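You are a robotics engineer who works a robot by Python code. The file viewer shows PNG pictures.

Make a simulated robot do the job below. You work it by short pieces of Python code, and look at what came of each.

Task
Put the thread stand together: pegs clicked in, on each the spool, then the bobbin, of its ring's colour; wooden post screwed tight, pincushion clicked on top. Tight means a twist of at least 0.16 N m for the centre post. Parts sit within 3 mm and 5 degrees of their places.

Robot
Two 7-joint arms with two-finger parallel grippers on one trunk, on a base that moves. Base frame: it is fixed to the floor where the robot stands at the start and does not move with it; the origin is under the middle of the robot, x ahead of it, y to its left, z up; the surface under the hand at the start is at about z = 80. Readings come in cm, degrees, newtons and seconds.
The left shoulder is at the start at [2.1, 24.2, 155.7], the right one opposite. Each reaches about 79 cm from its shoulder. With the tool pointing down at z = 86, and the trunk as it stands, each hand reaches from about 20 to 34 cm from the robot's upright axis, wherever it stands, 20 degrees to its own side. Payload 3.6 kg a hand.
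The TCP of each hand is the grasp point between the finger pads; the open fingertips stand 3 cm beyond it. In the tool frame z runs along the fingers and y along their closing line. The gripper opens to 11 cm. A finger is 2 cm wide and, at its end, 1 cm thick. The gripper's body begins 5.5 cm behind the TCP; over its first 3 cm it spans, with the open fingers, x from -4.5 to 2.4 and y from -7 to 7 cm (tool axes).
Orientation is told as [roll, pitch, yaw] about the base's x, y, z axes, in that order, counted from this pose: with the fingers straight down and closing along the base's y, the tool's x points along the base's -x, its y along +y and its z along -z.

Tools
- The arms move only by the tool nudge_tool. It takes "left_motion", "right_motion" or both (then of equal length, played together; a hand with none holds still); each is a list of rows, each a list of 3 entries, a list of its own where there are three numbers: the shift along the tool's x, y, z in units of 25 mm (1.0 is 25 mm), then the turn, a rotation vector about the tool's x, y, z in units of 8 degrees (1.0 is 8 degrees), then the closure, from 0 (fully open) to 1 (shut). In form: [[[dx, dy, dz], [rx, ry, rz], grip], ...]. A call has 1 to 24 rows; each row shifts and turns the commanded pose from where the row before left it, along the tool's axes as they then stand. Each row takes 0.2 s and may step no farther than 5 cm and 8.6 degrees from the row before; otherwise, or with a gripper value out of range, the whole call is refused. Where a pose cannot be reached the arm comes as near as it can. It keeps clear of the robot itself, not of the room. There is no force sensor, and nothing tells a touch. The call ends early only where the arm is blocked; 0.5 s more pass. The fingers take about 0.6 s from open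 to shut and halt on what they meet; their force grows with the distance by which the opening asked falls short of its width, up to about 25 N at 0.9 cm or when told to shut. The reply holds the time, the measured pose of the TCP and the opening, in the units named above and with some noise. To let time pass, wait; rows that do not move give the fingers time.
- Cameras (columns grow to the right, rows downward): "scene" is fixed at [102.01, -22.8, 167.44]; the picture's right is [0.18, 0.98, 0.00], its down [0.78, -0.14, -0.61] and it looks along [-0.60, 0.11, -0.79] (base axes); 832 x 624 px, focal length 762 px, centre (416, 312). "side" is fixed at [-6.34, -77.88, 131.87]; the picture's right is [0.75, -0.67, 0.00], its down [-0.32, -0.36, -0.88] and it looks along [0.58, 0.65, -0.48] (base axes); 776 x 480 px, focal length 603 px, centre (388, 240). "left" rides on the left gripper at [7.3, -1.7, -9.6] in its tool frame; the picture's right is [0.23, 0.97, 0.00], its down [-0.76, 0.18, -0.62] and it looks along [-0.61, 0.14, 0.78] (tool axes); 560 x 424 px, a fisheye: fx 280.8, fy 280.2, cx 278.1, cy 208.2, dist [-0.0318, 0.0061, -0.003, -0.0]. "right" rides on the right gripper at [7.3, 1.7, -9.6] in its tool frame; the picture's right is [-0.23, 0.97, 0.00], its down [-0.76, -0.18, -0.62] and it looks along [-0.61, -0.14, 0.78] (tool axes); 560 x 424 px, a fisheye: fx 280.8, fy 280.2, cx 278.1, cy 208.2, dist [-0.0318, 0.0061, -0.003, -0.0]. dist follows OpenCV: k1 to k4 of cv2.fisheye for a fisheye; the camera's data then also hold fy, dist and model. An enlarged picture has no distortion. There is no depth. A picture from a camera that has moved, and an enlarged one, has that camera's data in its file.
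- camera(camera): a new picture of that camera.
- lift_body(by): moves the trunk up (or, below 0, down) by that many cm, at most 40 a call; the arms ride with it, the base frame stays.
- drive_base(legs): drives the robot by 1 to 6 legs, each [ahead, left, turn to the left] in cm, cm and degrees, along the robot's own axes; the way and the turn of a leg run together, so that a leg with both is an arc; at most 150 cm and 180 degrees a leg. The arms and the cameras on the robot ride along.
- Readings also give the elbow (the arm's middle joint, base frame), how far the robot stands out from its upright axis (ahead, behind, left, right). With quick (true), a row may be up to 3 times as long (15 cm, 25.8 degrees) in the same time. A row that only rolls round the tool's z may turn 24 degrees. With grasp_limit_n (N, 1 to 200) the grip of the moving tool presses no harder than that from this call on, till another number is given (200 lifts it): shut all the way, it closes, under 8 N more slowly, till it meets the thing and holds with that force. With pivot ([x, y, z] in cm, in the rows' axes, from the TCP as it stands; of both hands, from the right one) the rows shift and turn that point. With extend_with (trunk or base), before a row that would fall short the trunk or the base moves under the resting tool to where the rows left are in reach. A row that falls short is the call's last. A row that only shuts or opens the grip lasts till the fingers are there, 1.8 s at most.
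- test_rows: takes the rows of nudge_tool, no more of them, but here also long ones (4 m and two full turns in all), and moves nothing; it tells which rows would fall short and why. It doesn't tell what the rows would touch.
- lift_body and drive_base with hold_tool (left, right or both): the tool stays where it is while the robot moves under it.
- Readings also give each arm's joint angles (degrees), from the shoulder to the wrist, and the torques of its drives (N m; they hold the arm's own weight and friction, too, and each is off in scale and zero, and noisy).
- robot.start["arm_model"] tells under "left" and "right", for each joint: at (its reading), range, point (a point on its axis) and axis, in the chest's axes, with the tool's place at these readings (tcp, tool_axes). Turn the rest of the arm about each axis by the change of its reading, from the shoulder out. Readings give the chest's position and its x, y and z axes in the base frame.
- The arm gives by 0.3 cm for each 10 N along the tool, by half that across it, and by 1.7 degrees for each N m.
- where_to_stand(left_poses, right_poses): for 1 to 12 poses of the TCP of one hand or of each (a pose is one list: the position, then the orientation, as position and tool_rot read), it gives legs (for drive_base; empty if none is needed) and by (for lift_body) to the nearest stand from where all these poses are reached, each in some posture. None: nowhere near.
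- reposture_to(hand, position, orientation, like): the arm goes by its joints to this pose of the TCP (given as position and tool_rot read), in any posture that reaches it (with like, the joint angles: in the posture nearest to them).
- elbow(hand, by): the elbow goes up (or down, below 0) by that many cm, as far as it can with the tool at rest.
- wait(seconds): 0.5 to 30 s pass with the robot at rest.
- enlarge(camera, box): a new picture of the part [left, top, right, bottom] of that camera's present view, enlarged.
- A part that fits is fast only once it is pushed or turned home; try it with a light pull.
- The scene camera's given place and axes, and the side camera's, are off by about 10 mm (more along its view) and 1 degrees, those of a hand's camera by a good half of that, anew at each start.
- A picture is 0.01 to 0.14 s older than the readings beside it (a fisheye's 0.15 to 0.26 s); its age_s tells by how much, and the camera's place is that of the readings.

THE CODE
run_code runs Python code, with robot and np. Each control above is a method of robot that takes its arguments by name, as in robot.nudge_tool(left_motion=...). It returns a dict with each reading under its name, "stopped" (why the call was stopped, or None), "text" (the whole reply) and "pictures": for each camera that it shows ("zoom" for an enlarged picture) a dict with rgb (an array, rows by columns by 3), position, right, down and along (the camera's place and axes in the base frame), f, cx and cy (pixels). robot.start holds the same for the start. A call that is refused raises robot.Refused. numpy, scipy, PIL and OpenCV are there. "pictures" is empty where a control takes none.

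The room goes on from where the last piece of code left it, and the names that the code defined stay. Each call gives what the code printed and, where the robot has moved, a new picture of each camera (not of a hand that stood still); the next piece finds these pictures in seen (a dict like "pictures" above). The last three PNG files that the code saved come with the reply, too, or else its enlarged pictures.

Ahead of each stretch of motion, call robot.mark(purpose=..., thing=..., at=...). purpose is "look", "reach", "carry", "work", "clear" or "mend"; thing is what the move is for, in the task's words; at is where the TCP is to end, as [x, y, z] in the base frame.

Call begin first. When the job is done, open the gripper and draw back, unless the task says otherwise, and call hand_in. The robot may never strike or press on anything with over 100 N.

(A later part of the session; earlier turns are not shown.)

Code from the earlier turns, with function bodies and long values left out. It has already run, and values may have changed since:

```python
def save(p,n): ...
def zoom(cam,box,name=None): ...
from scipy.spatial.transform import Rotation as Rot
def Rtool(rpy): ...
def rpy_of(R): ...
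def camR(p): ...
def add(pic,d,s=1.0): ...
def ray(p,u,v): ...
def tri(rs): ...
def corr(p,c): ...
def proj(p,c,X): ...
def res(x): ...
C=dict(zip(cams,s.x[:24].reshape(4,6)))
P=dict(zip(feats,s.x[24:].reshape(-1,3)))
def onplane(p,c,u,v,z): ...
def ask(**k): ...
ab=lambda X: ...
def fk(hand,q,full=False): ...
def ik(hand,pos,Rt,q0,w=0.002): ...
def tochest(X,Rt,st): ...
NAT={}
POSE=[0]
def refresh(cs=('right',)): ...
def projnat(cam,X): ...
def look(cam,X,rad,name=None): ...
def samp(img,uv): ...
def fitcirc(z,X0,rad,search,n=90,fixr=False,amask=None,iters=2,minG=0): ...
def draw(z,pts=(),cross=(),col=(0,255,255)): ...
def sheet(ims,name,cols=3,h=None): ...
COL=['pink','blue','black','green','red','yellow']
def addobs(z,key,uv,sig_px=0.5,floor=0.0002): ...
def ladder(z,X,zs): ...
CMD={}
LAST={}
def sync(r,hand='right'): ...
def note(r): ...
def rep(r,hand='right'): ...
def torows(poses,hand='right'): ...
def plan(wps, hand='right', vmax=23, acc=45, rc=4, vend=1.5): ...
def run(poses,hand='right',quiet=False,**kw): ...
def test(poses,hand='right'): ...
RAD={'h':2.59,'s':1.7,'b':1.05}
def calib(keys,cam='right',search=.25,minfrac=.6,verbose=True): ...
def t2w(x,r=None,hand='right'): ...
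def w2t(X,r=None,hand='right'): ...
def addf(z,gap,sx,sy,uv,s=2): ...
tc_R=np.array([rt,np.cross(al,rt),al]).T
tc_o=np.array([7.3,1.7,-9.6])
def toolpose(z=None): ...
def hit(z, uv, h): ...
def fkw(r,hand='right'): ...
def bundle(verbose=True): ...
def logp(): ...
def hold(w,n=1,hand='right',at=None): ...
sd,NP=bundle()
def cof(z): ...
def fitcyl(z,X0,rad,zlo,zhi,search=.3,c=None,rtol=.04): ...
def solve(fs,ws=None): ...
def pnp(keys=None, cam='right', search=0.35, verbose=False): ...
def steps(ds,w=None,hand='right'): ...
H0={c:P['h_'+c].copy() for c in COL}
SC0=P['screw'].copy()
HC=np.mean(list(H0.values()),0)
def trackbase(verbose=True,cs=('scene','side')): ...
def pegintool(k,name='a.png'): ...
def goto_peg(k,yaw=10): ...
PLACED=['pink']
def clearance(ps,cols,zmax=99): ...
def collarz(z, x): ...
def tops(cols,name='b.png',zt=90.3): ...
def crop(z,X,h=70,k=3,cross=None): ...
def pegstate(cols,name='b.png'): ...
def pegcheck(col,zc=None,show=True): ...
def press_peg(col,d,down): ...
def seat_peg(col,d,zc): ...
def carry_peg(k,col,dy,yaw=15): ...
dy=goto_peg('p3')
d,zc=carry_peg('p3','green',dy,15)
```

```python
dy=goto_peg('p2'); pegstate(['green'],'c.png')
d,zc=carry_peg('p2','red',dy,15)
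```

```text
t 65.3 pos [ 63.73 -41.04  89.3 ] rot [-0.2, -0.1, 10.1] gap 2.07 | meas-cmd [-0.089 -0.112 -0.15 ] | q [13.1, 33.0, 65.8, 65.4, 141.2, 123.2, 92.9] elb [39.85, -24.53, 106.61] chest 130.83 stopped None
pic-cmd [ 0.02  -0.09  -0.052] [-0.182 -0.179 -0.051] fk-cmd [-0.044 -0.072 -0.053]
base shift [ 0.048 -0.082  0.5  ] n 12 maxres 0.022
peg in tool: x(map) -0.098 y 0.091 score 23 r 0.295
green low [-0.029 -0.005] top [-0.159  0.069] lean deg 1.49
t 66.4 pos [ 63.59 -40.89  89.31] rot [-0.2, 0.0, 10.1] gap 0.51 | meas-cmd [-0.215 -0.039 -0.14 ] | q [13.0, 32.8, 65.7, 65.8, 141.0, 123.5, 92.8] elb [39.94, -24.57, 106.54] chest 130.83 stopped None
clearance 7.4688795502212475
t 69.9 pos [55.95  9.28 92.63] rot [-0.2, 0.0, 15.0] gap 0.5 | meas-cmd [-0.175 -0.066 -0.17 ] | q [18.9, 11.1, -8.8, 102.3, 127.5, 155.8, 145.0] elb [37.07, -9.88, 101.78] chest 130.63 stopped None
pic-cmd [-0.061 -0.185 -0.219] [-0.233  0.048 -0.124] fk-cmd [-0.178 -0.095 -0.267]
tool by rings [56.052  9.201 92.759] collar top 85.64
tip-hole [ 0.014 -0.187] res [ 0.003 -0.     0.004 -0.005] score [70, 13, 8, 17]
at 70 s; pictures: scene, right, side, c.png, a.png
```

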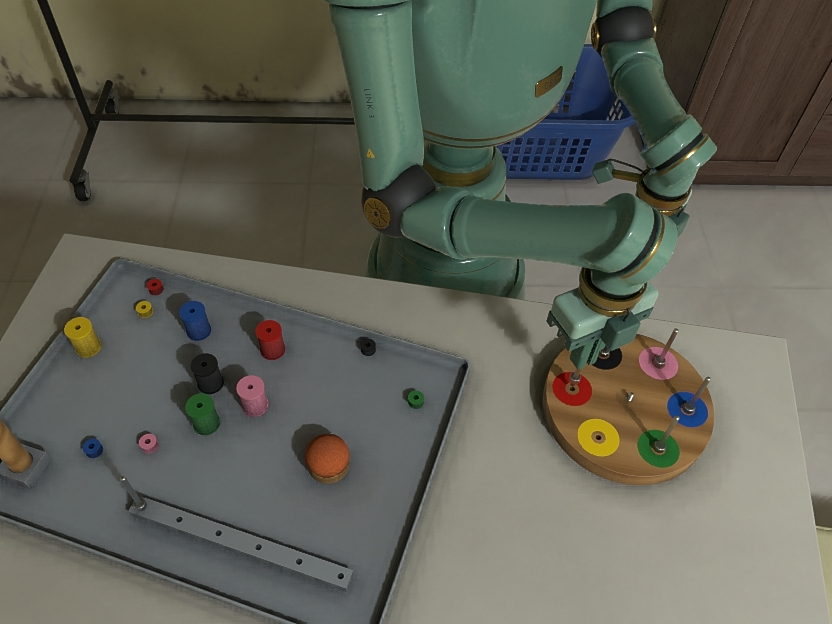

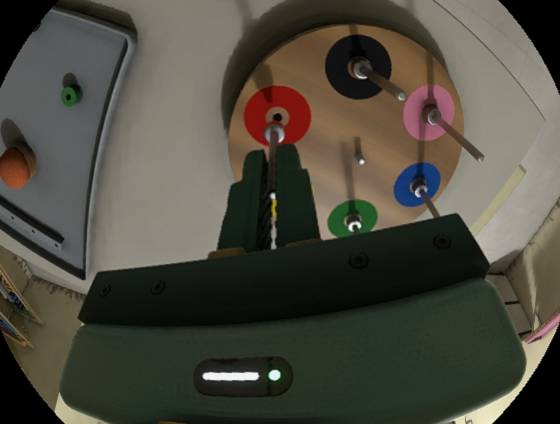

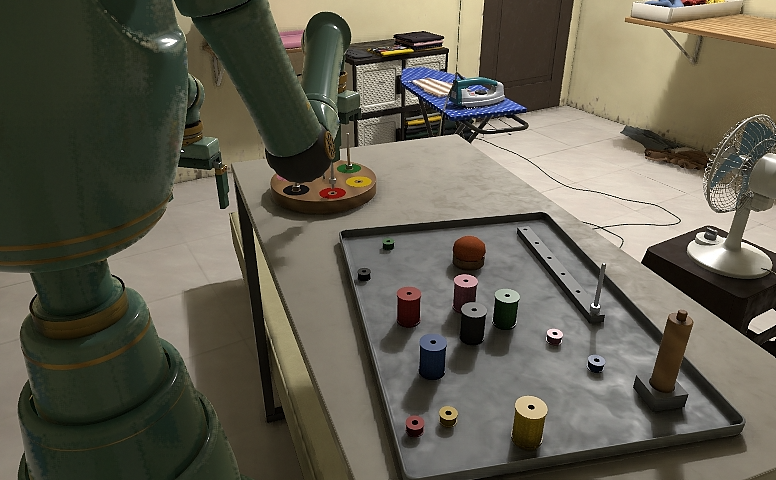

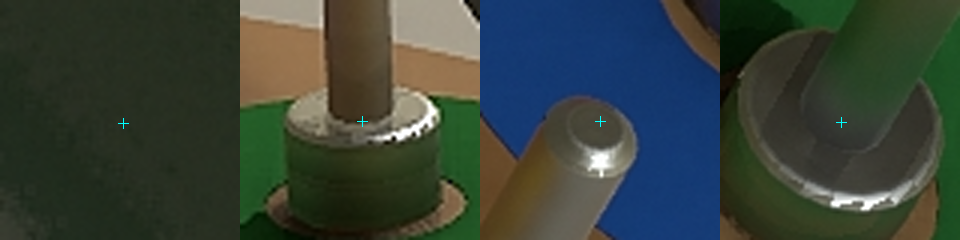

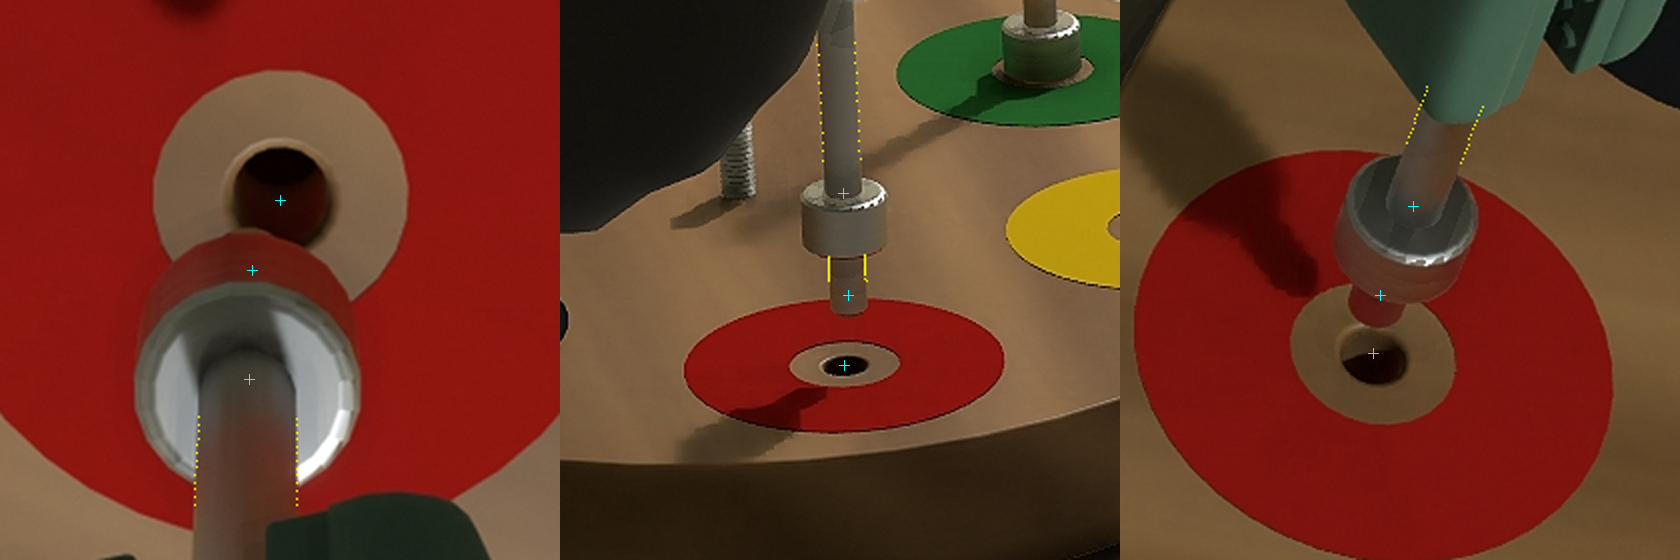

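```python
def seat_peg(col,d,zc,dzc=0):
    zc+=dzc
    for it in range(2):
        if np.linalg.norm(d)<.085: break
        dz=-min(.65,max(zc-1.8-82.6-.25,0.0))
        ps=steps([[-d[0]*.9,-d[1]*.9,dz]]); robot.mark(purpose='carry',thing='peg',at=list(ps[-1][0])); run(ps); d,zc=pegcheck(col); zc+=dzc
    if np.linalg.norm(d)<.1: press_peg(col,d*.7,zc-83.4)
    else: print('not aligned')
seat_peg('red',d,zc,-.1)
```

```text
t 70.5 pos [55.76  9.28 92.05] rot [-0.2, 0.0, 15.0] gap 0.5 | meas-cmd [-0.353 -0.235 -0.1  ] | q [18.5, 9.6, -7.8, 101.5, 127.3, 153.6, 145.3] elb [36.22, -9.66, 101.56] chest 130.62 stopped None
tool by rings [56.061  9.308 92.268] collar top 85.15
tip-hole [-0.069 -0.032] res [ 0.058 -0.027  0.096 -0.027] score [65, 10, 10, 13]
t 71.9 pos [55.92  9.45 90.38] rot [-0.4, -0.2, 15.0] gap 0.53 | meas-cmd [-0.241 -0.087  0.578] | q [17.5, 6.5, -5.3, 98.8, 128.6, 146.7, 147.2] elb [34.62, -8.41, 101.27] chest 130.79 stopped None
torques [4.73, 0.0, 0.56, 0.48, 0.27, -0.08, 0.0]
t 73.1 pos [56.03  9.32 90.88] rot [-0.3, 0.2, 15.1] gap 0.58 | meas-cmd [-0.131 -0.217 -0.172] | q [17.7, 7.5, -6.0, 99.9, 128.1, 149.4, 146.2] elb [35.19, -8.89, 101.12] chest 130.67 stopped None
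at 73 s; pictures: scene, right, side, a.png, b.png
```

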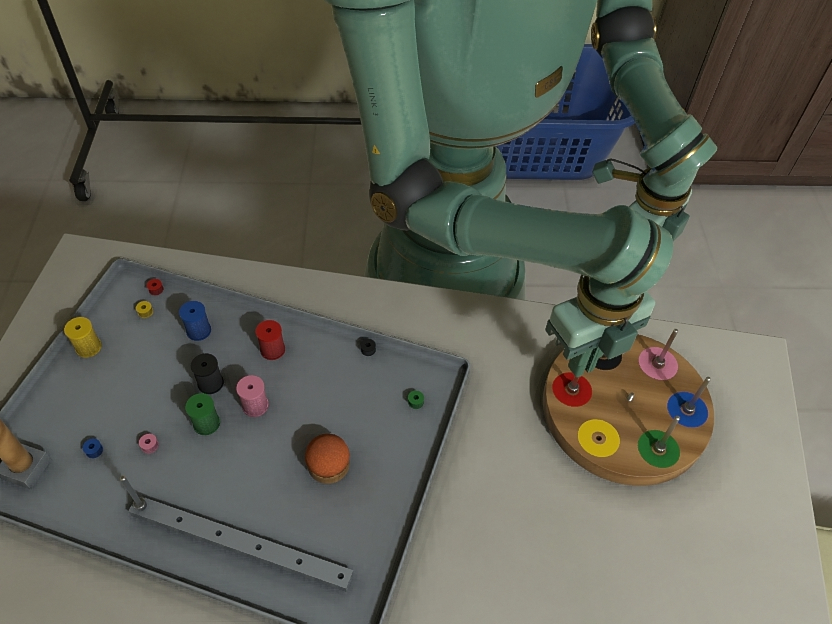

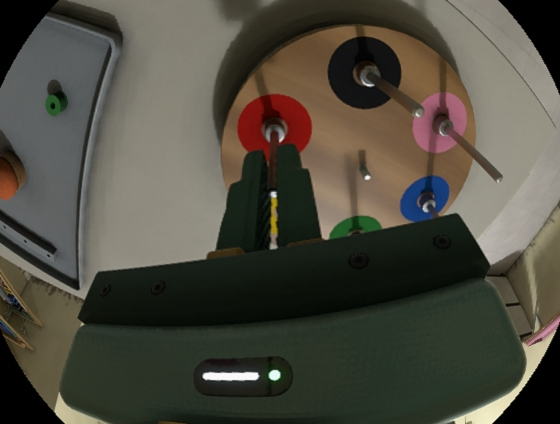

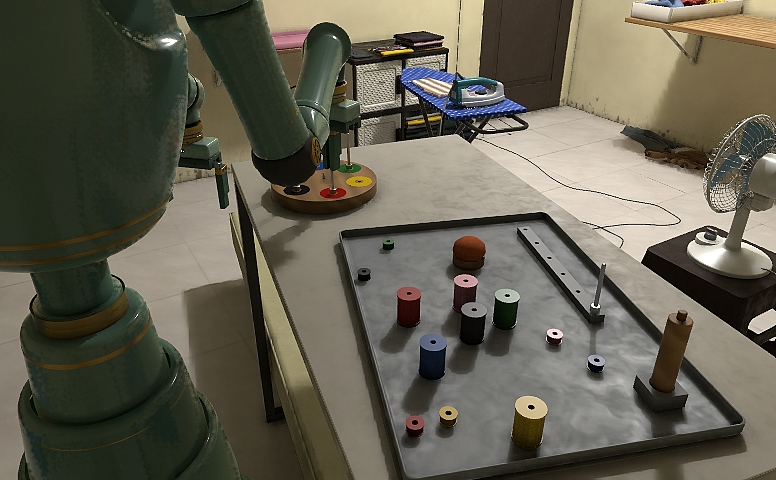

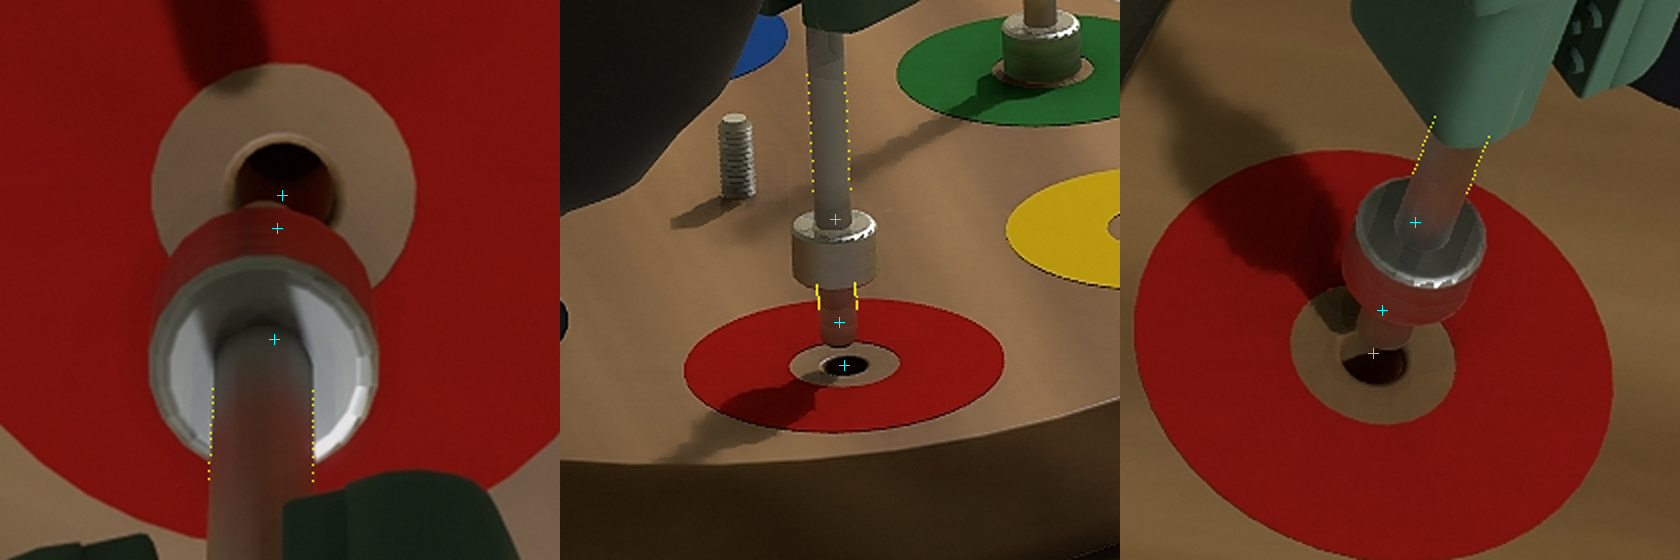

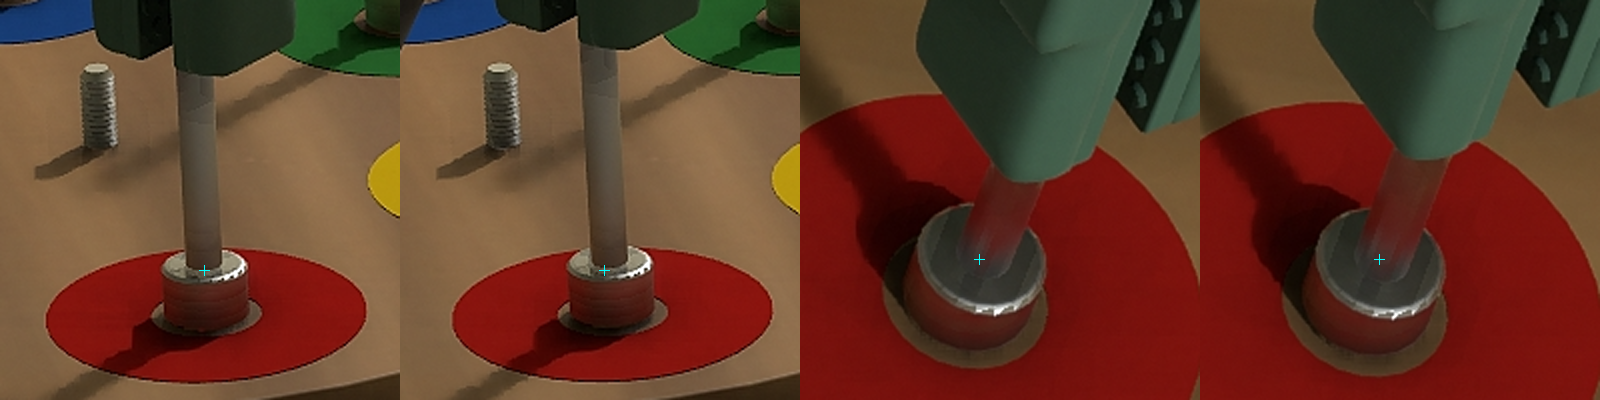

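```python
dy=goto_peg('p1',5)
d,zc=carry_peg('p1','yellow',dy,10)
```

```text
t 77.9 pos [ 61.31 -45.17  89.5 ] rot [0.0, 0.0, 5.1] gap 2.04 | meas-cmd [0.041 0.098 0.05 ] | q [11.3, 35.6, 72.8, 62.0, 140.5, 121.7, 92.1] elb [39.57, -26.04, 107.08] chest 130.66 stopped None
pic-cmd [0.286 0.088 0.014] [-0.068 -0.017  0.066] fk-cmd [ 0.154  0.061 -0.045]
base shift [ 0.102 -0.102  0.846] n 12 maxres 0.022
peg in tool: x(map) -0.1 y -0.035 score 15 r 0.31
t 79.3 pos [ 61.36 -45.33  89.43] rot [0.1, 0.1, 5.1] gap 0.47 | meas-cmd [ 0.088 -0.032 -0.02 ] | q [11.2, 35.8, 72.9, 61.8, 140.5, 121.7, 92.0] elb [39.66, -26.03, 107.63] chest 130.66 stopped None
clearance 7.383096006268849
t 83.1 pos [63.38  9.99 92.95] rot [-0.3, 0.1, 10.1] gap 0.47 | meas-cmd [-0.184 -0.315  0.15 ] | q [30.1, 4.0, 2.8, 84.5, 124.3, 145.2, 143.3] elb [39.59, -4.26, 104.06] chest 130.67 stopped None
pic-cmd [ 0.076 -0.2    0.054] [-0.228 -0.053  0.058] fk-cmd [-0.154 -0.136 -0.02 ]
tool by rings [63.555 10.167 93.015] collar top 85.89
tip-hole [-0.036 -0.198] res [-0.     0.     0.007  0.   ] score [62, 14, 4, 45]
at 83 s; pictures: scene, right, side, a.png
```

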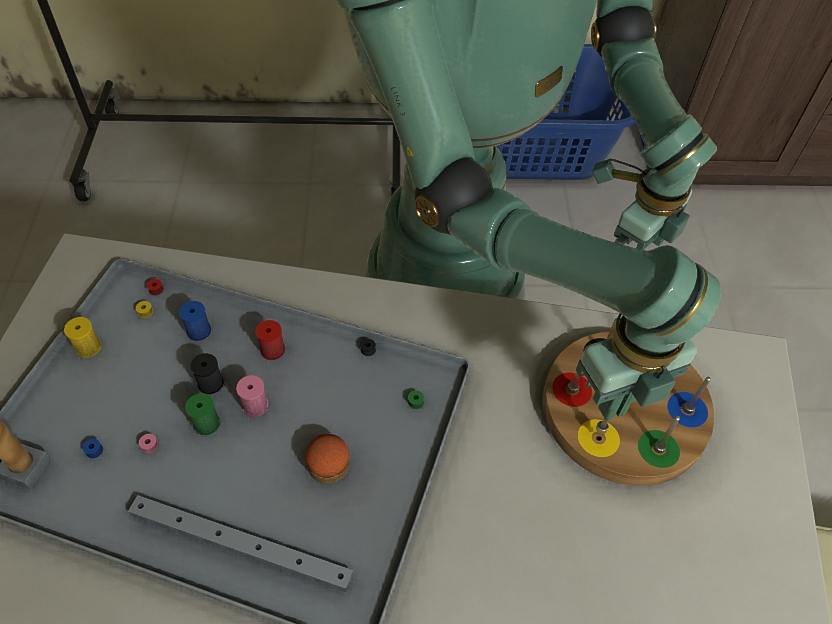

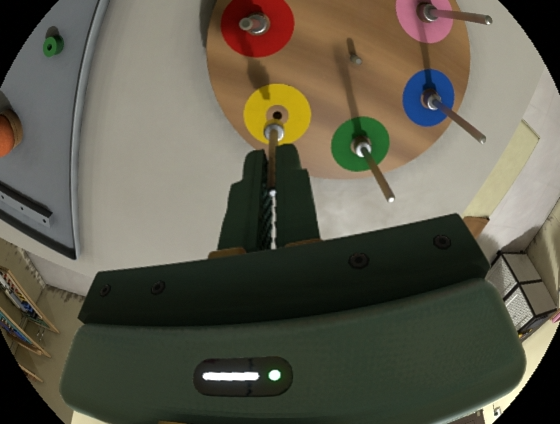

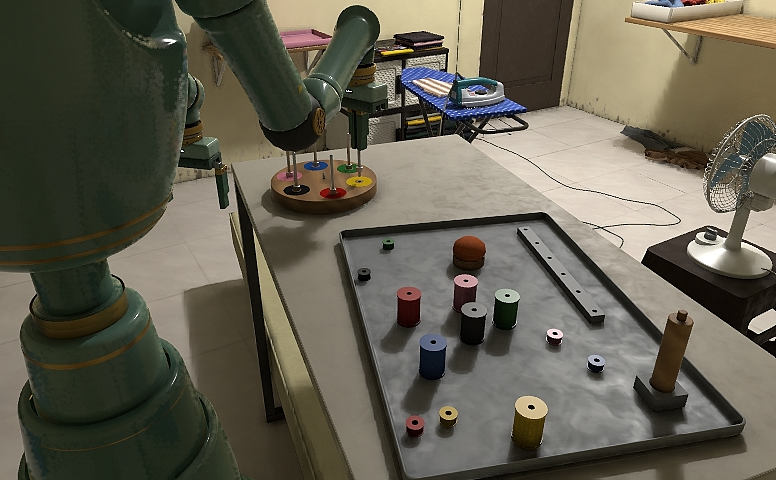

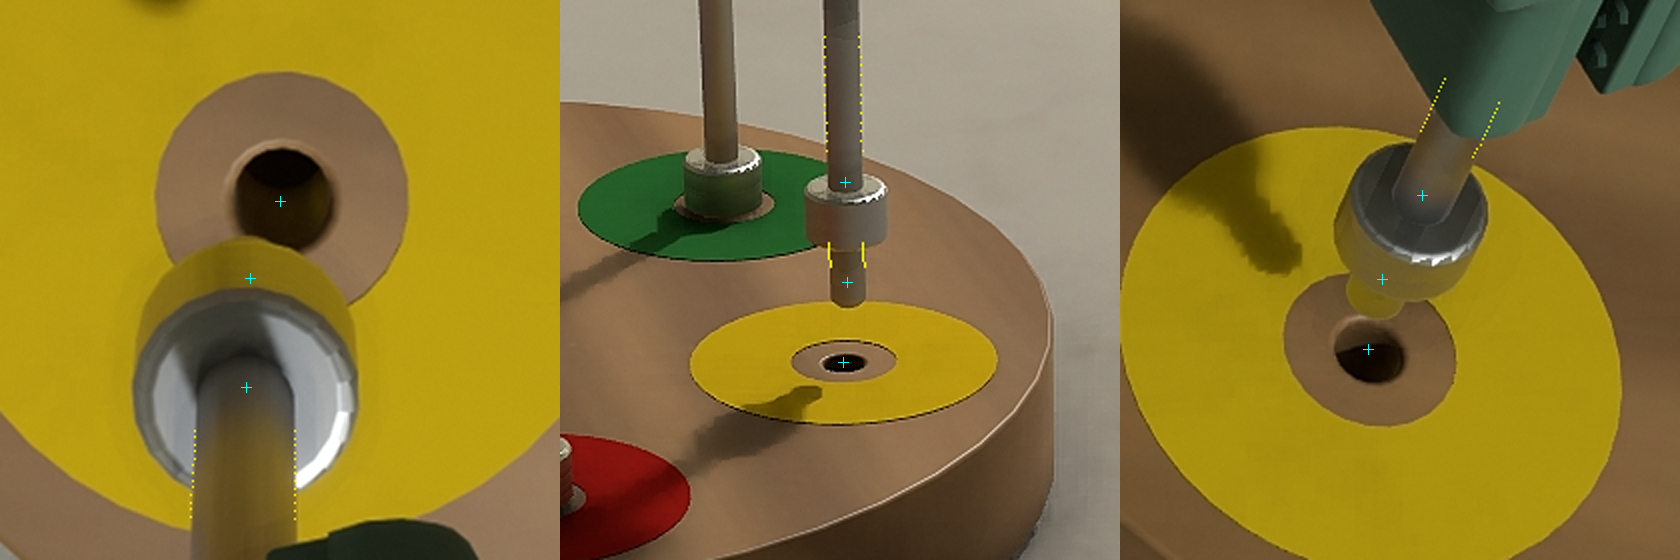

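```python
def seat_peg(col,d,zc,dzc=0):
    zc+=dzc
    for it in range(2):
        if np.linalg.norm(d)<.085: break
        dz=-min(.9,max(zc-2.0-82.6-.2,0.0))
        ps=steps([[-d[0]*.9,-d[1]*.9,dz*.6],[0,0,dz*.4]]); robot.mark(purpose='carry',thing='peg',at=list(ps[-1][0])); run(ps); d,zc=pegcheck(col); zc+=dzc
    if np.linalg.norm(d)<.1: press_peg(col,d*.7,zc-83.4)
    else: print('not aligned')
seat_peg('yellow',d,zc,-.1)
```

```text
t 84.0 pos [63.48 10.36 91.94] rot [-0.3, 0.1, 10.0] gap 0.47 | meas-cmd [-0.116 -0.124  0.04 ] | q [30.2, 2.5, 4.4, 82.7, 124.9, 141.6, 144.5] elb [39.2, -3.55, 104.24] chest 130.67 stopped None
tool by rings [63.709 10.437 91.837] collar top 84.72
tip-hole [0.155 0.05 ] res [-0.009  0.004 -0.015  0.004] score [59, 26, 21, 24]
t 84.4 pos [63.54 10.46 91.88] rot [-0.4, 0.1, 10.0] gap 0.47 | meas-cmd [ 0.084  0.021 -0.02 ] | q [29.9, 2.4, 4.4, 83.0, 124.8, 141.6, 144.6] elb [38.96, -3.58, 104.36] chest 130.67 stopped None
tool by rings [63.699 10.356 91.764] collar top 84.64
tip-hole [0.007 0.002] res [ 0.002  0.001  0.004 -0.009] score [58, 29, 24, 25]
t 85.9 pos [63.32 10.4  90.56] rot [-0.4, -0.1, 10.0] gap 0.47 | meas-cmd [-0.131 -0.037  0.504] | q [29.5, 0.3, 6.9, 81.1, 125.7, 136.1, 146.5] elb [38.24, -3.04, 103.93] chest 130.73 stopped None
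torques [8.97, -0.36, 0.43, 1.7, 0.29, 0.19, -0.01]
t 87.3 pos [63.31 10.46 91.09] rot [-0.2, -0.1, 10.1] gap 0.56 | meas-cmd [-0.141  0.023 -0.216] | q [29.5, 0.8, 5.9, 82.5, 124.5, 139.1, 145.0] elb [38.23, -3.21, 104.01] chest 130.71 stopped None
at 87 s; pictures: scene, right, side, a.png, b.png
```

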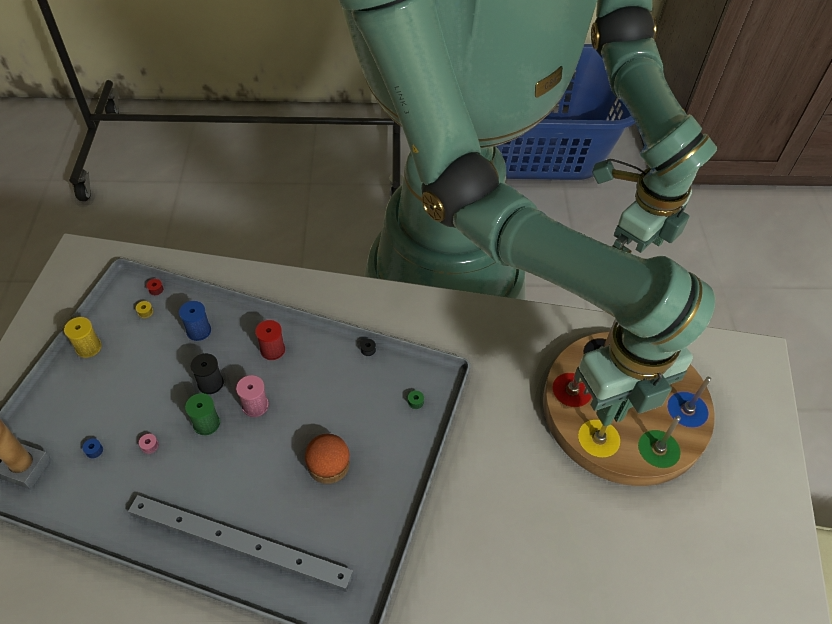

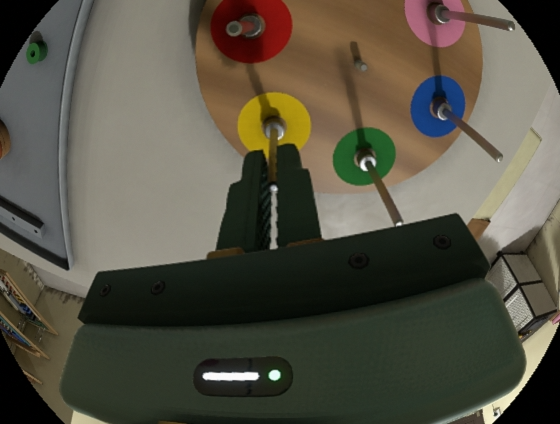

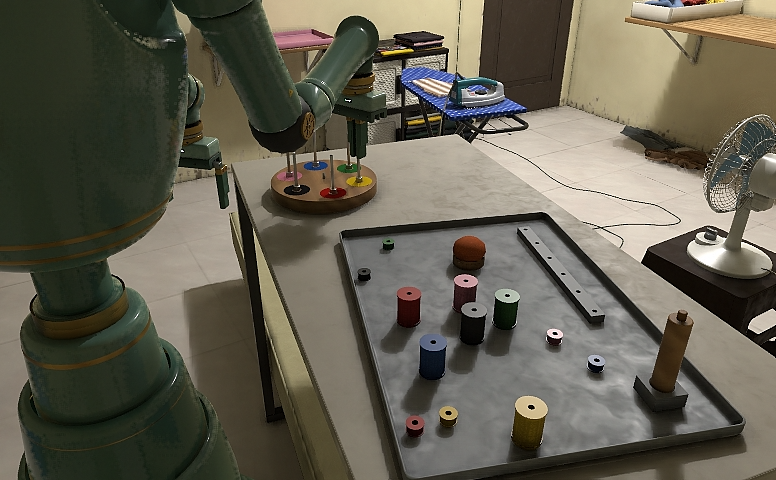

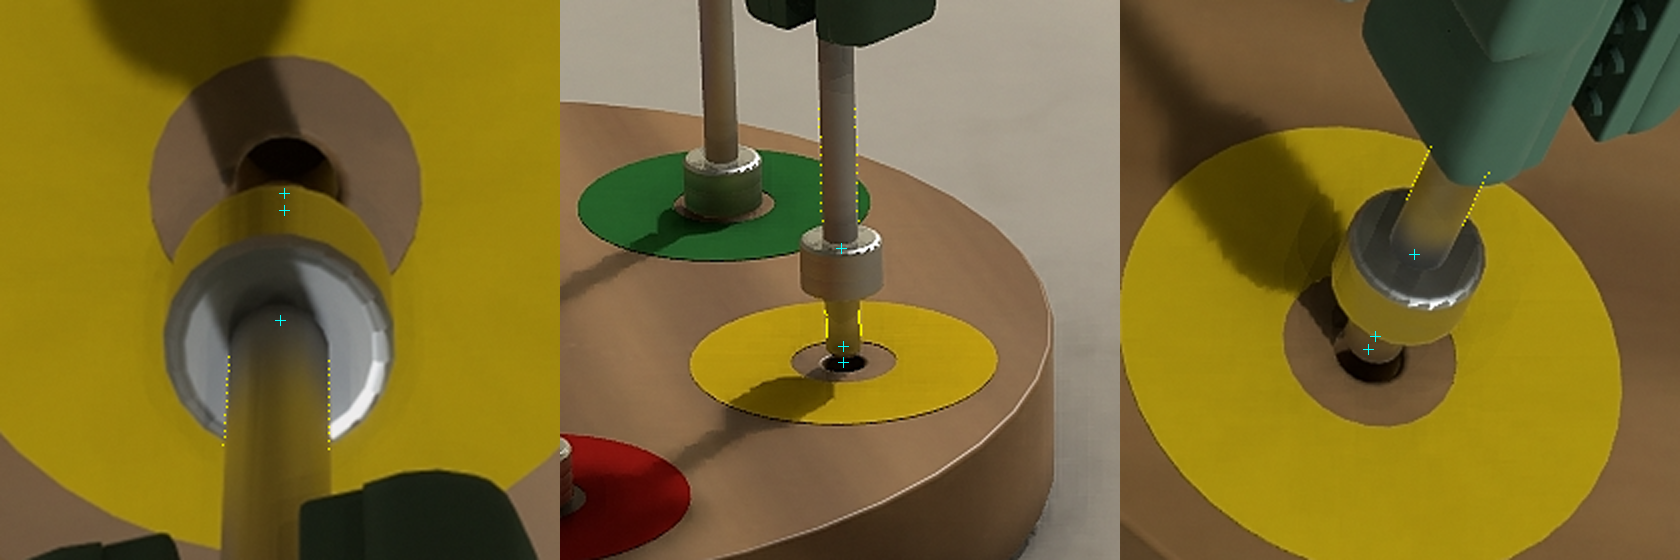

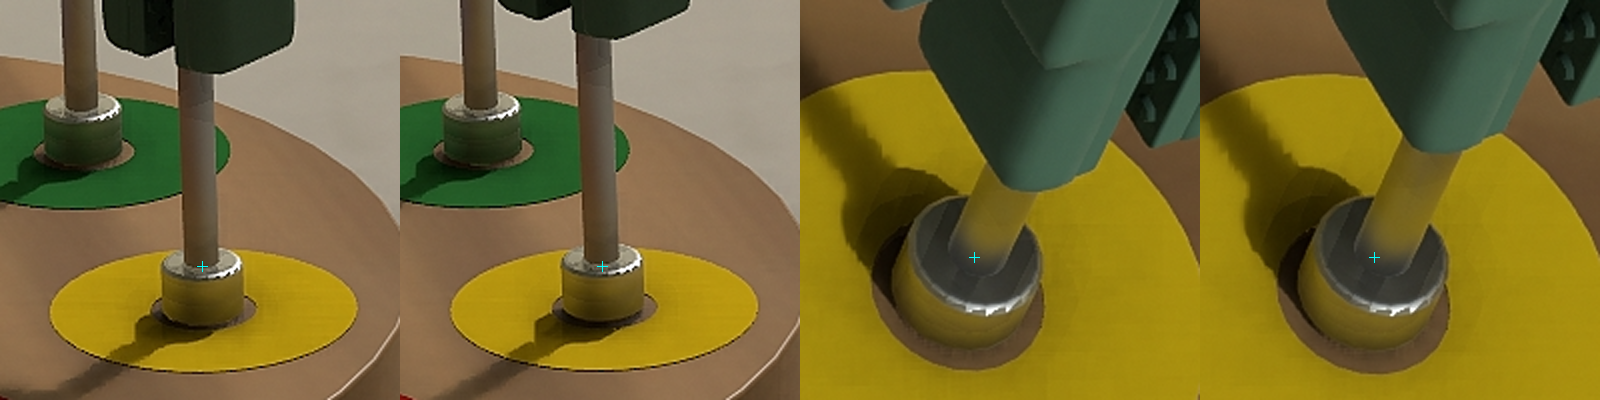

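```python
def ok_rows(ps):
    t=robot.test_rows(right_motion=torows(ps[:24])); good='every row is in reach' in t['text']
    if not good: print(t['text'])
    return good
def goto_part(k,thing,yaw,zg,w,w_rel,zup=95.2,rise_w=None):
    p0=CMD['right'][0].copy(); X=P[k]; tgt=np.array([X[0],X[1],zg])
    st=steps([[0,0,.25]],w=w_rel)
    sv=list(CMD['right']); CMD['right']=list(st[-1])
    zt=max(zg+6.5,91.0)
    ps=plan([([p0[0],p0[1],zup],None,rise_w or w_rel),([p0[0]+(tgt[0]-p0[0])*.35,p0[1]+(tgt[1]-p0[1])*.35,zup],rpy_of(sv[1])[2]*.65+yaw*.35,None),([tgt[0],tgt[1],zt],yaw,w),(tgt,yaw,w)],rc=[2.5,8,3]); good=ok_rows(ps); CMD['right']=sv; print(len(ps),'rows')
    assert good
    robot.mark(purpose='clear',thing=LASTTHING[0],at=[p0[0],p0[1],zup]); run(st,quiet=True,grasp_limit_n=200)
    robot.mark(purpose='reach',thing=thing,at=list(tgt)); run(ps); LASTTHING[0]=thing
    refresh(['right','scene','side']); return partintool(k)
def partintool(k,ztop=None,name='a.png'):
    p,R=toolpose(); rad=RAD[k[0]]; ztop=P[k][2] if ztop is None else ztop
    zz=np.mean([p[2],LAST['right_position'][2]]); X0=np.array([p[0],p[1],ztop+p[2]-zz]); z=look('right',X0,rad*1.5); best=None
    for off in ([0,0],[.25,0],[-.25,0],[0,.25],[0,-.25]):
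        try: f=fitcirc(z,X0+[*off,0],rad,.3,iters=3)
        except Exception: f=None
        if f and (best is None or f['frac']>best['frac']): best=f
    f=best; d=f['X']-p; print(k,'in tool',d@R,'r',round(f['r'],3),'frac',round(f['frac'],2))
    if name: save(draw(z,f['pts'],[f['uv']]),name)
    return d*[1,1,0]
LASTTHING=['peg']
dd=goto_part('s_red','red spool',0,85.0,5.0,1.6,rise_w=2.4); trackbase()
pegstate(COL,'b.png')
```

```text
15 rows
t 91.4 pos [ 41.13 -28.16  84.93] rot [0.0, -0.1, -0.1] gap 5.0 | meas-cmd [-0.133  0.163 -0.07 ] | q [-21.6, -6.6, 59.5, 119.3, 155.1, 124.3, 116.8] elb [14.08, -17.75, 101.55] chest 130.71 stopped None
s_red in tool [0.111 0.076 0.139] r 1.659 frac 0.9
base shift [ 0.128 -0.078  1.059] n 8 maxres 0.013
pink low [0.017 0.018] top [0.067 0.03 ] lean deg 0.52
blue low [0.043 0.019] top [0.143 0.035] lean deg 1.01
black low [-0.163  0.144] top [0.067 0.022] lean deg 2.59
green low [-0.029  0.011] top [-0.081 -0.005] lean deg 0.54
red low [-0.227  0.181] top [0.054 0.01 ] lean deg 3.27
yellow low [ 0.136 -0.126] top [-0.181  0.12 ] lean deg 4.0
at 91 s; pictures: scene, right, side, a.png, b.png
```

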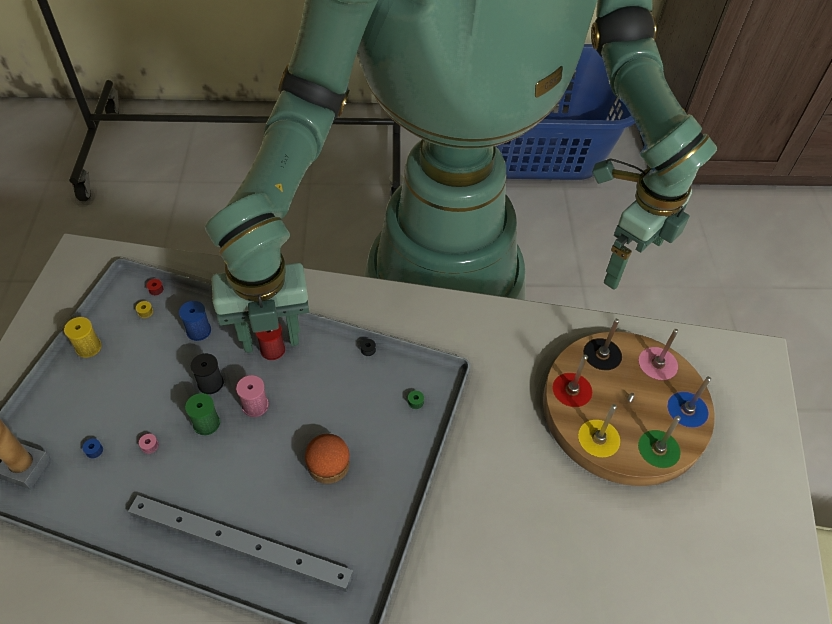

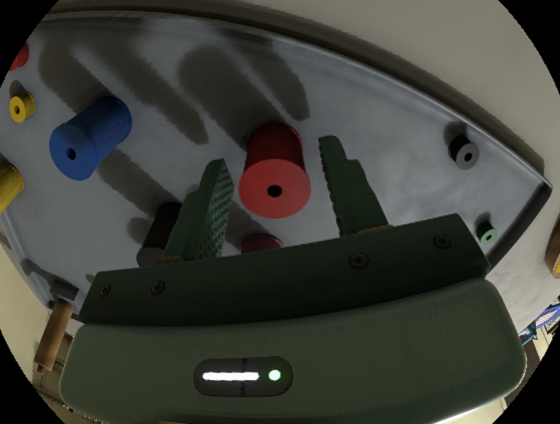

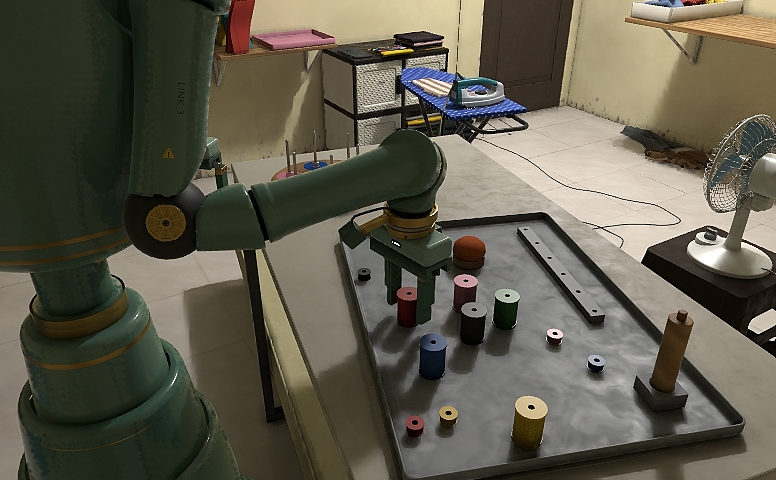

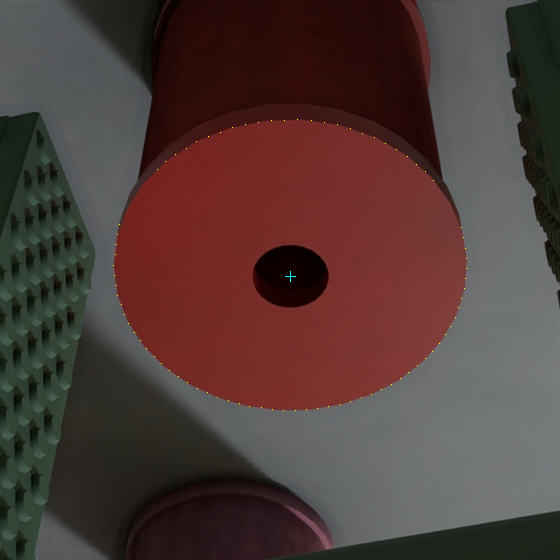

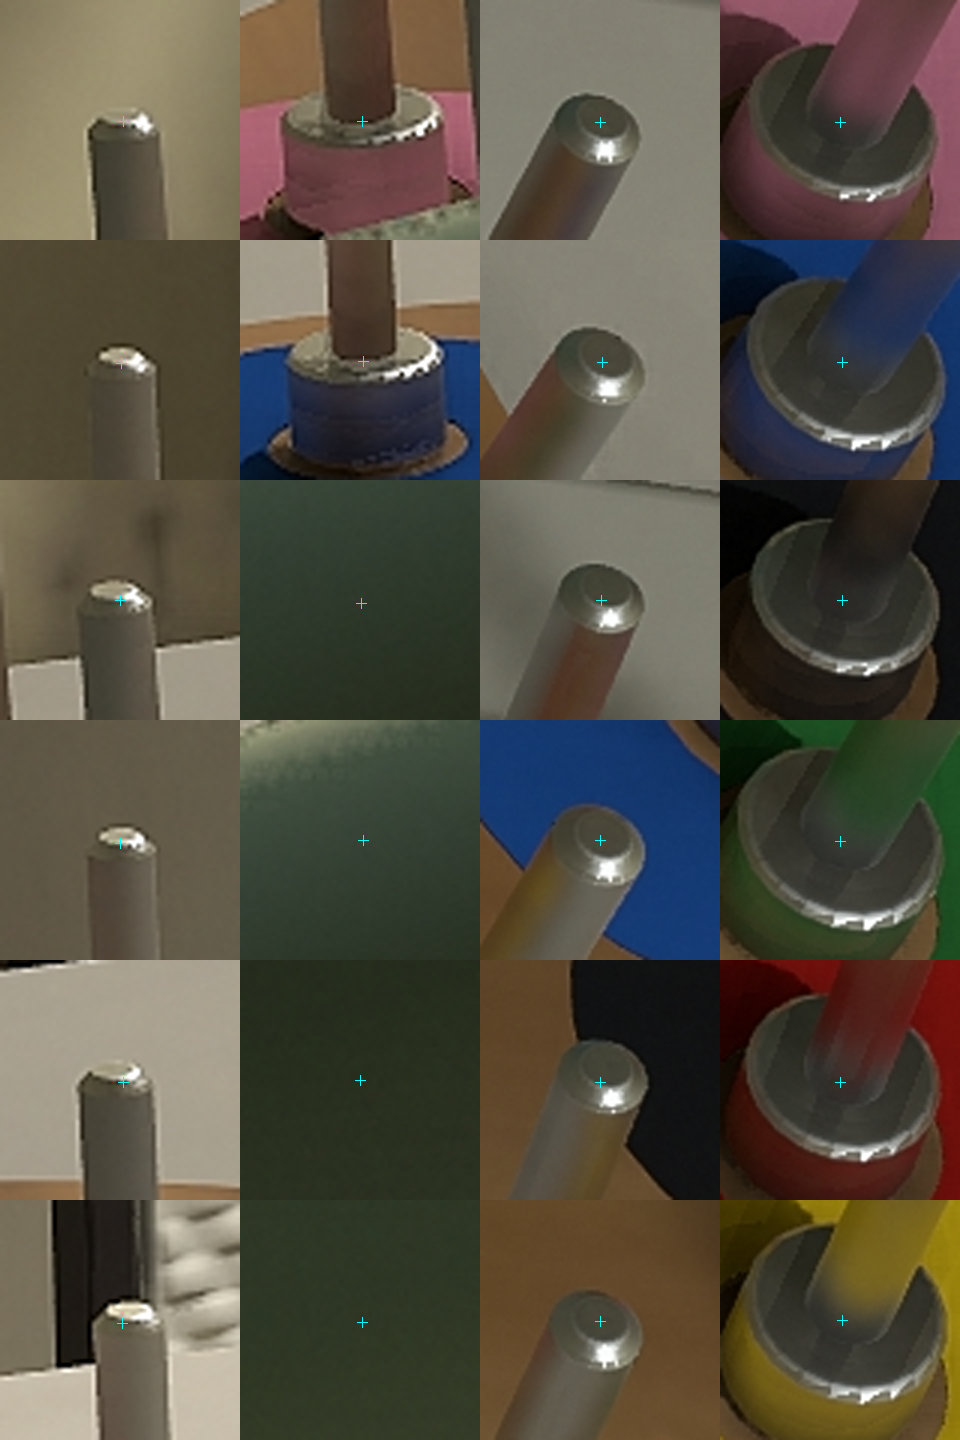

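```python
LEAN={}
def leans(cols,verbose=True):
    for c in cols:
        H=P['h_'+c]; zs=[look('side',H+[0,0,6],1),look('scene',H+[0,0,6],1)]
        fs=[fitcyl(z,H,.3,88.9,89.9,search=.35,rtol=.01) for z in zs]; hi=solve(fs)[0]
        if min(f['score'] for f in fs)>4: LEAN[c]=(hi-H[:2])*7.75/6.8
        if verbose: print(c,LEAN.get(c),[round(f['score']) for f in fs])
leans(COL)
def truetool(cam='right'):
    z=NAT[cam]; o,Rc=corr(z,C[cam]+NP[(cam,POSE[0])]); Rt=Rc@Rot.from_rotvec(np.radians(C['right'][3:])).as_matrix().T@tc_R.T; return o-Rt@(tc_o+tc_R@C['right'][:3]),Rt
ims=calib(['s_red','s_blue','b_black','b_green','b_yellow','b_red','s_yellow'],search=.4,minfrac=.5)
Hs={c:P['h_'+c].copy() for c in COL}; scs=P['screw'].copy(); Cs={k:v.copy() for k,v in C.items()}; Ps={k:v.copy() for k,v in P.items()}
for c in COL: P['h_'+c]=H0[c].copy()
sd,NPx=bundle(); NP.update(NPx); print(NP[('right',POSE[0])]); print(truetool()[0],rpy_of(truetool()[1]),toolpose()[0],LAST['right_position'])
for k in ['s_red','b_black','b_red','s_yellow','h_red','post']: print(k,P[k],sd[k],Ps[k])
```

```text
pink [0.066 0.032] [29, 40]
blue [0.145 0.032] [5, 22]
black [0.021 0.056] [43, 15]
green [-0.077 -0.007] [7, 20]
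red [-0.002  0.051] [31, 10]
yellow [-0.138  0.083] [47, 11]
s_red [-0.09   0.091] 1.66 0.88
s_blue [0.027 0.253] 1.676 0.89
b_black [-0.14  -0.211] 1.022 0.86
b_green [-0.381 -0.37 ] 1.022 0.83
b_yellow [0.079 0.229] 1.049 0.81
n 106 rms 0.3 cost 32.7 fing [0.989 0.081 3.004] [-0.5 -0.6  0.5  0.1 -0.2  0.2  0.3 -0.1 -0.1 -0.7  0.1  1.1]
scene [-0.633 -0.021  0.117 -0.627  2.073 -0.097] [0.135 0.188 0.148 0.102 0.077 0.069]
side [ 0.117  0.493 -0.399 -0.241 -0.345 -0.294] [0.156 0.14  0.154 0.066 0.085 0.081]
left [ 0.007 -0.17  -0.146  0.456  0.159 -0.346] [0.124 0.135 0.126 0.155 0.141 0.118]
right [ 0.143  0.494 -0.518  0.068  0.176  0.205] [0.024 0.04  0.069 0.103 0.082 0.071]
[-0.038  0.061 -0.165 -0.037  0.081  0.053]
[ 41.217 -28.308  85.159] [-0.007 -0.249 -0.11 ] [ 41.268 -28.301  84.987] [41.13, -28.16, 84.93]
s_red [ 41.286 -28.29   84.746] [0.062 0.051 0.096] [ 41.263 -28.323  84.819]
b_black [ 43.658 -15.502  81.336] [0.062 0.049 0.1  ] [ 43.645 -15.526  81.414]
b_red [ 27.83  -43.77   81.337] [0.078 0.078 0.1  ] [ 27.814 -43.787  81.415]
s_yellow [ 36.348 -52.716  84.751] [0.079 0.08  0.097] [ 36.329 -52.729  84.825]
h_red [55.94   9.493 82.495] [0.074 0.062 0.101] [56.173  9.322 82.553]
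post [ 53.396 -59.158  92.633] [0.168 0.098 0.141] [ 53.383 -59.16   92.7  ]
at 91 s; pictures: 499_zoom.png, 500_zoom.png, 501_zoom.png
```

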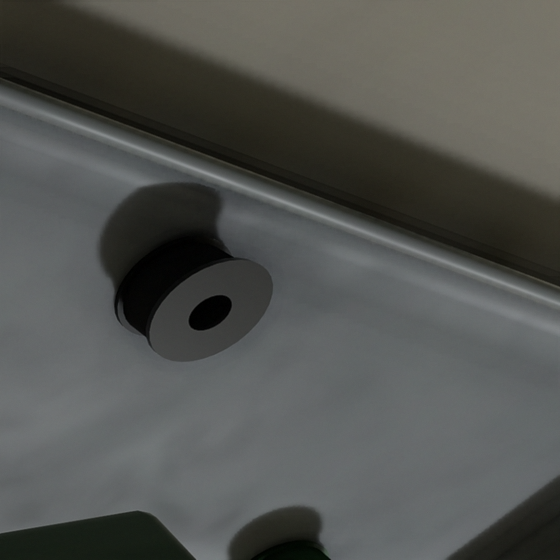

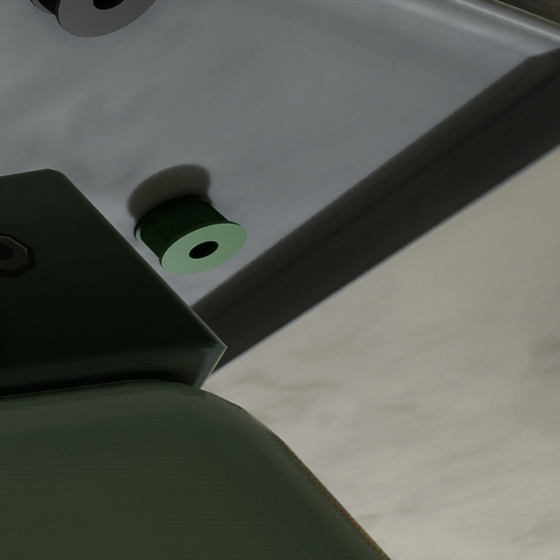

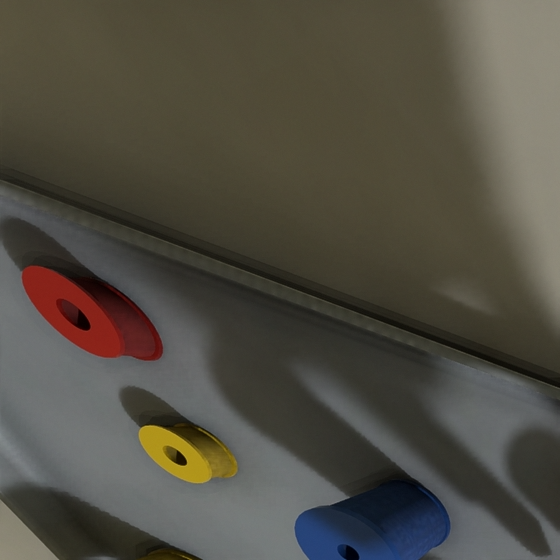

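```python
H0={c:P['h_'+c].copy() for c in COL}; SC0=SC0+(np.mean(list(H0.values()),0)-HC); HC=np.mean(list(H0.values()),0)
for c in COL: P['h_'+c][:2]=Hs[c][:2]
P['screw']=SC0.copy(); trackbase(); ZB=HC[2]; print(ZB)
PEGTOP=7.8
def partintool(k,zguess=None,name='a.png',verbose=True):
    # top face of a spool or bobbin in the tool frame, depth from its known size
    p,R=toolpose(); rad=RAD[k[0]]; zt=(LAST['right_position'][2]-P[k][2]) if zguess is None else zguess
    X0=p+R@[0,0,zt]; z=look('right',X0,rad*1.5); best=None
    for off in ([0,0],[.25,0],[-.25,0],[0,.25],[0,-.25]):
        try: f=fitcirc(z,X0+[*off,0],rad,.3,iters=3)
        except Exception: f=None
        if f and (best is None or f['frac']>best['frac']): best=f
    f=best; o,_=corr(z,C['right']); X=o+(f['X']-o)*rad/f['r']; d=(X-p)@R
    if verbose: print(k,'in tool',d,'(at assumed depth',(f['X']-p)@R,') frac',round(f['frac'],2))
    if name: save(draw(z,f['pts'],[f['uv']]),name)
    return d
HGT={'s':4.5,'b':1.1}
def carry_part(k,thing,dt,yaw,wopen,limit=12,gap=.9):
    col=k[2:]; rad=RAD[k[0]]; R=CMD['right'][1]; dd=R@[0,dt[1]*.85,0]*[1,1,0]
    assert abs(dt[1])<.5 and abs(dt[0])<.55
    if abs(dt[0])>.25: dd=dd+R@[dt[0]*.7,0,0]*[1,1,0]
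    robot.mark(purpose='reach',thing=thing,at=list(CMD['right'][0]+dd))
    ps=steps([dd],w=2*rad+.7); r=run(ps+hold(0,1,at=ps[-1]),grasp_limit_n=limit); assert 2*rad-.45<r['right_finger_gap']<2*rad+.1
    refresh(); dt=partintool(k,dt[2],name=None); INH[0]=dt
    p0=CMD['right'][0].copy(); top=P['h_'+col]+[*LEAN[col],PEGTOP]
    tgt=top+[0,0,gap+HGT[k[0]]]-Rtool([0,0,yaw])@dt+[.1,.1,.1]; zup=tgt[2]+1.6; y0=rpy_of(R)[2]
    mid=p0+(tgt-p0)*.55; mid[2]=zup
    ps=plan([([p0[0],p0[1],p0[2]+7.0],),(mid,y0+(yaw-y0)*.55),([tgt[0],tgt[1],zup],yaw),(tgt,yaw)],rc=[3.5,8,1.4]); print(len(ps),'rows'); assert ok_rows(ps)
    robot.mark(purpose='carry',thing=thing,at=list(tgt)); run(ps); return partcheck(k)
INH=[None]
def partcheck(k,name='a.png',top=None,hgt=None):
    col=k[2:]; rad=RAD[k[0]]; hgt=HGT[k[0]]; H=P['h_'+col]; top=H+[*LEAN[col],PEGTOP]
    refresh(['right','side','scene']); obs=pnp(); p,R=truetool(); dt=partintool(k,INH[0][2],name=None,verbose=False)
    Xh=p+R@(dt+[0,0,hgt]); print('rings',len(obs),'tool',p,'in hand',dt,'| hand cam: bottom-top',Xh-top)
    zr=look('right',Xh+[0,0,hgt/2],rad*1.6); zd=look('side',top,3); zsc=look('scene',top,3)
    zb=Xh[2]; rr=rad-.1
    fs=[fitcyl(z,Xh,rr,zb+.35,zb+(1.3 if k[0]=='s' else .8),search=.3,rtol=.04) for z in (zd,zsc)]
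    x,e=solve(fs); print('fixed cams: bottom-top',x-top[:2],'off',[round(f['off'],3) for f in fs],'r',[round(f['r'],2) for f in fs],'score',[round(f['score']) for f in fs])
    a=np.linspace(0,2*np.pi,60); circ=Xh+rad*np.stack([np.cos(a),np.sin(a),0*a],1); ims=[]
    for z,pts,h,kk in ((zr,[],280,1),(zd,fs[0]['pts'],140,2),(zsc,fs[1]['pts'],140,2)):
        z2=dict(z); z2['rgb']=draw(z,list(pts)+list(proj(z,cof(z),circ))); ims.append(crop(z2,top+[0,0,.5],h,kk,[Xh,top]))
    sheet(ims,name,3)
    return Xh-top,x-top[:2]
dt=partintool('s_red',name=None)
dh,df=carry_part('s_red','red spool',dt,15,5.0)
```

```text
base shift [ 0.13  -0.079  1.054] n 8 maxres 0.013
82.49938289219297
s_red in tool [-0.059  0.027  0.392] (at assumed depth [0.082 0.062 0.183] ) frac 0.9
t 92.8 pos [ 41.09 -28.26  85.13] rot [0.0, -0.1, -0.1] gap 3.26 | meas-cmd [-0.173  0.04   0.13 ] | q [-21.5, -6.4, 59.5, 119.2, 155.0, 124.5, 116.8] elb [14.46, -17.48, 101.8] chest 130.71 stopped None
s_red in tool [ 0.011 -0.     0.015] (at assumed depth [-0.253 -0.067  0.393] ) frac 0.79
14 rows
t 96.0 pos [56.06  9.41 95.82] rot [-0.3, 0.0, 15.1] gap 3.26 | meas-cmd [-0.244 -0.105  0.01 ] | q [24.5, 22.3, -19.2, 105.3, 141.2, 158.1, 156.8] elb [41.64, -13.29, 104.36] chest 130.86 stopped None
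rings 5 tool [56.134  9.536 95.848] in hand [-0.004 -0.001  0.01 ] | hand cam: bottom-top [-0.041  0.106  1.043]
fixed cams: bottom-top [0.32  0.215] off [np.float64(-0.23), np.float64(-0.3)] r [np.float64(1.56), np.float64(1.63)] score [0, 7]
at 96 s; pictures: scene, right, side, a.png
```

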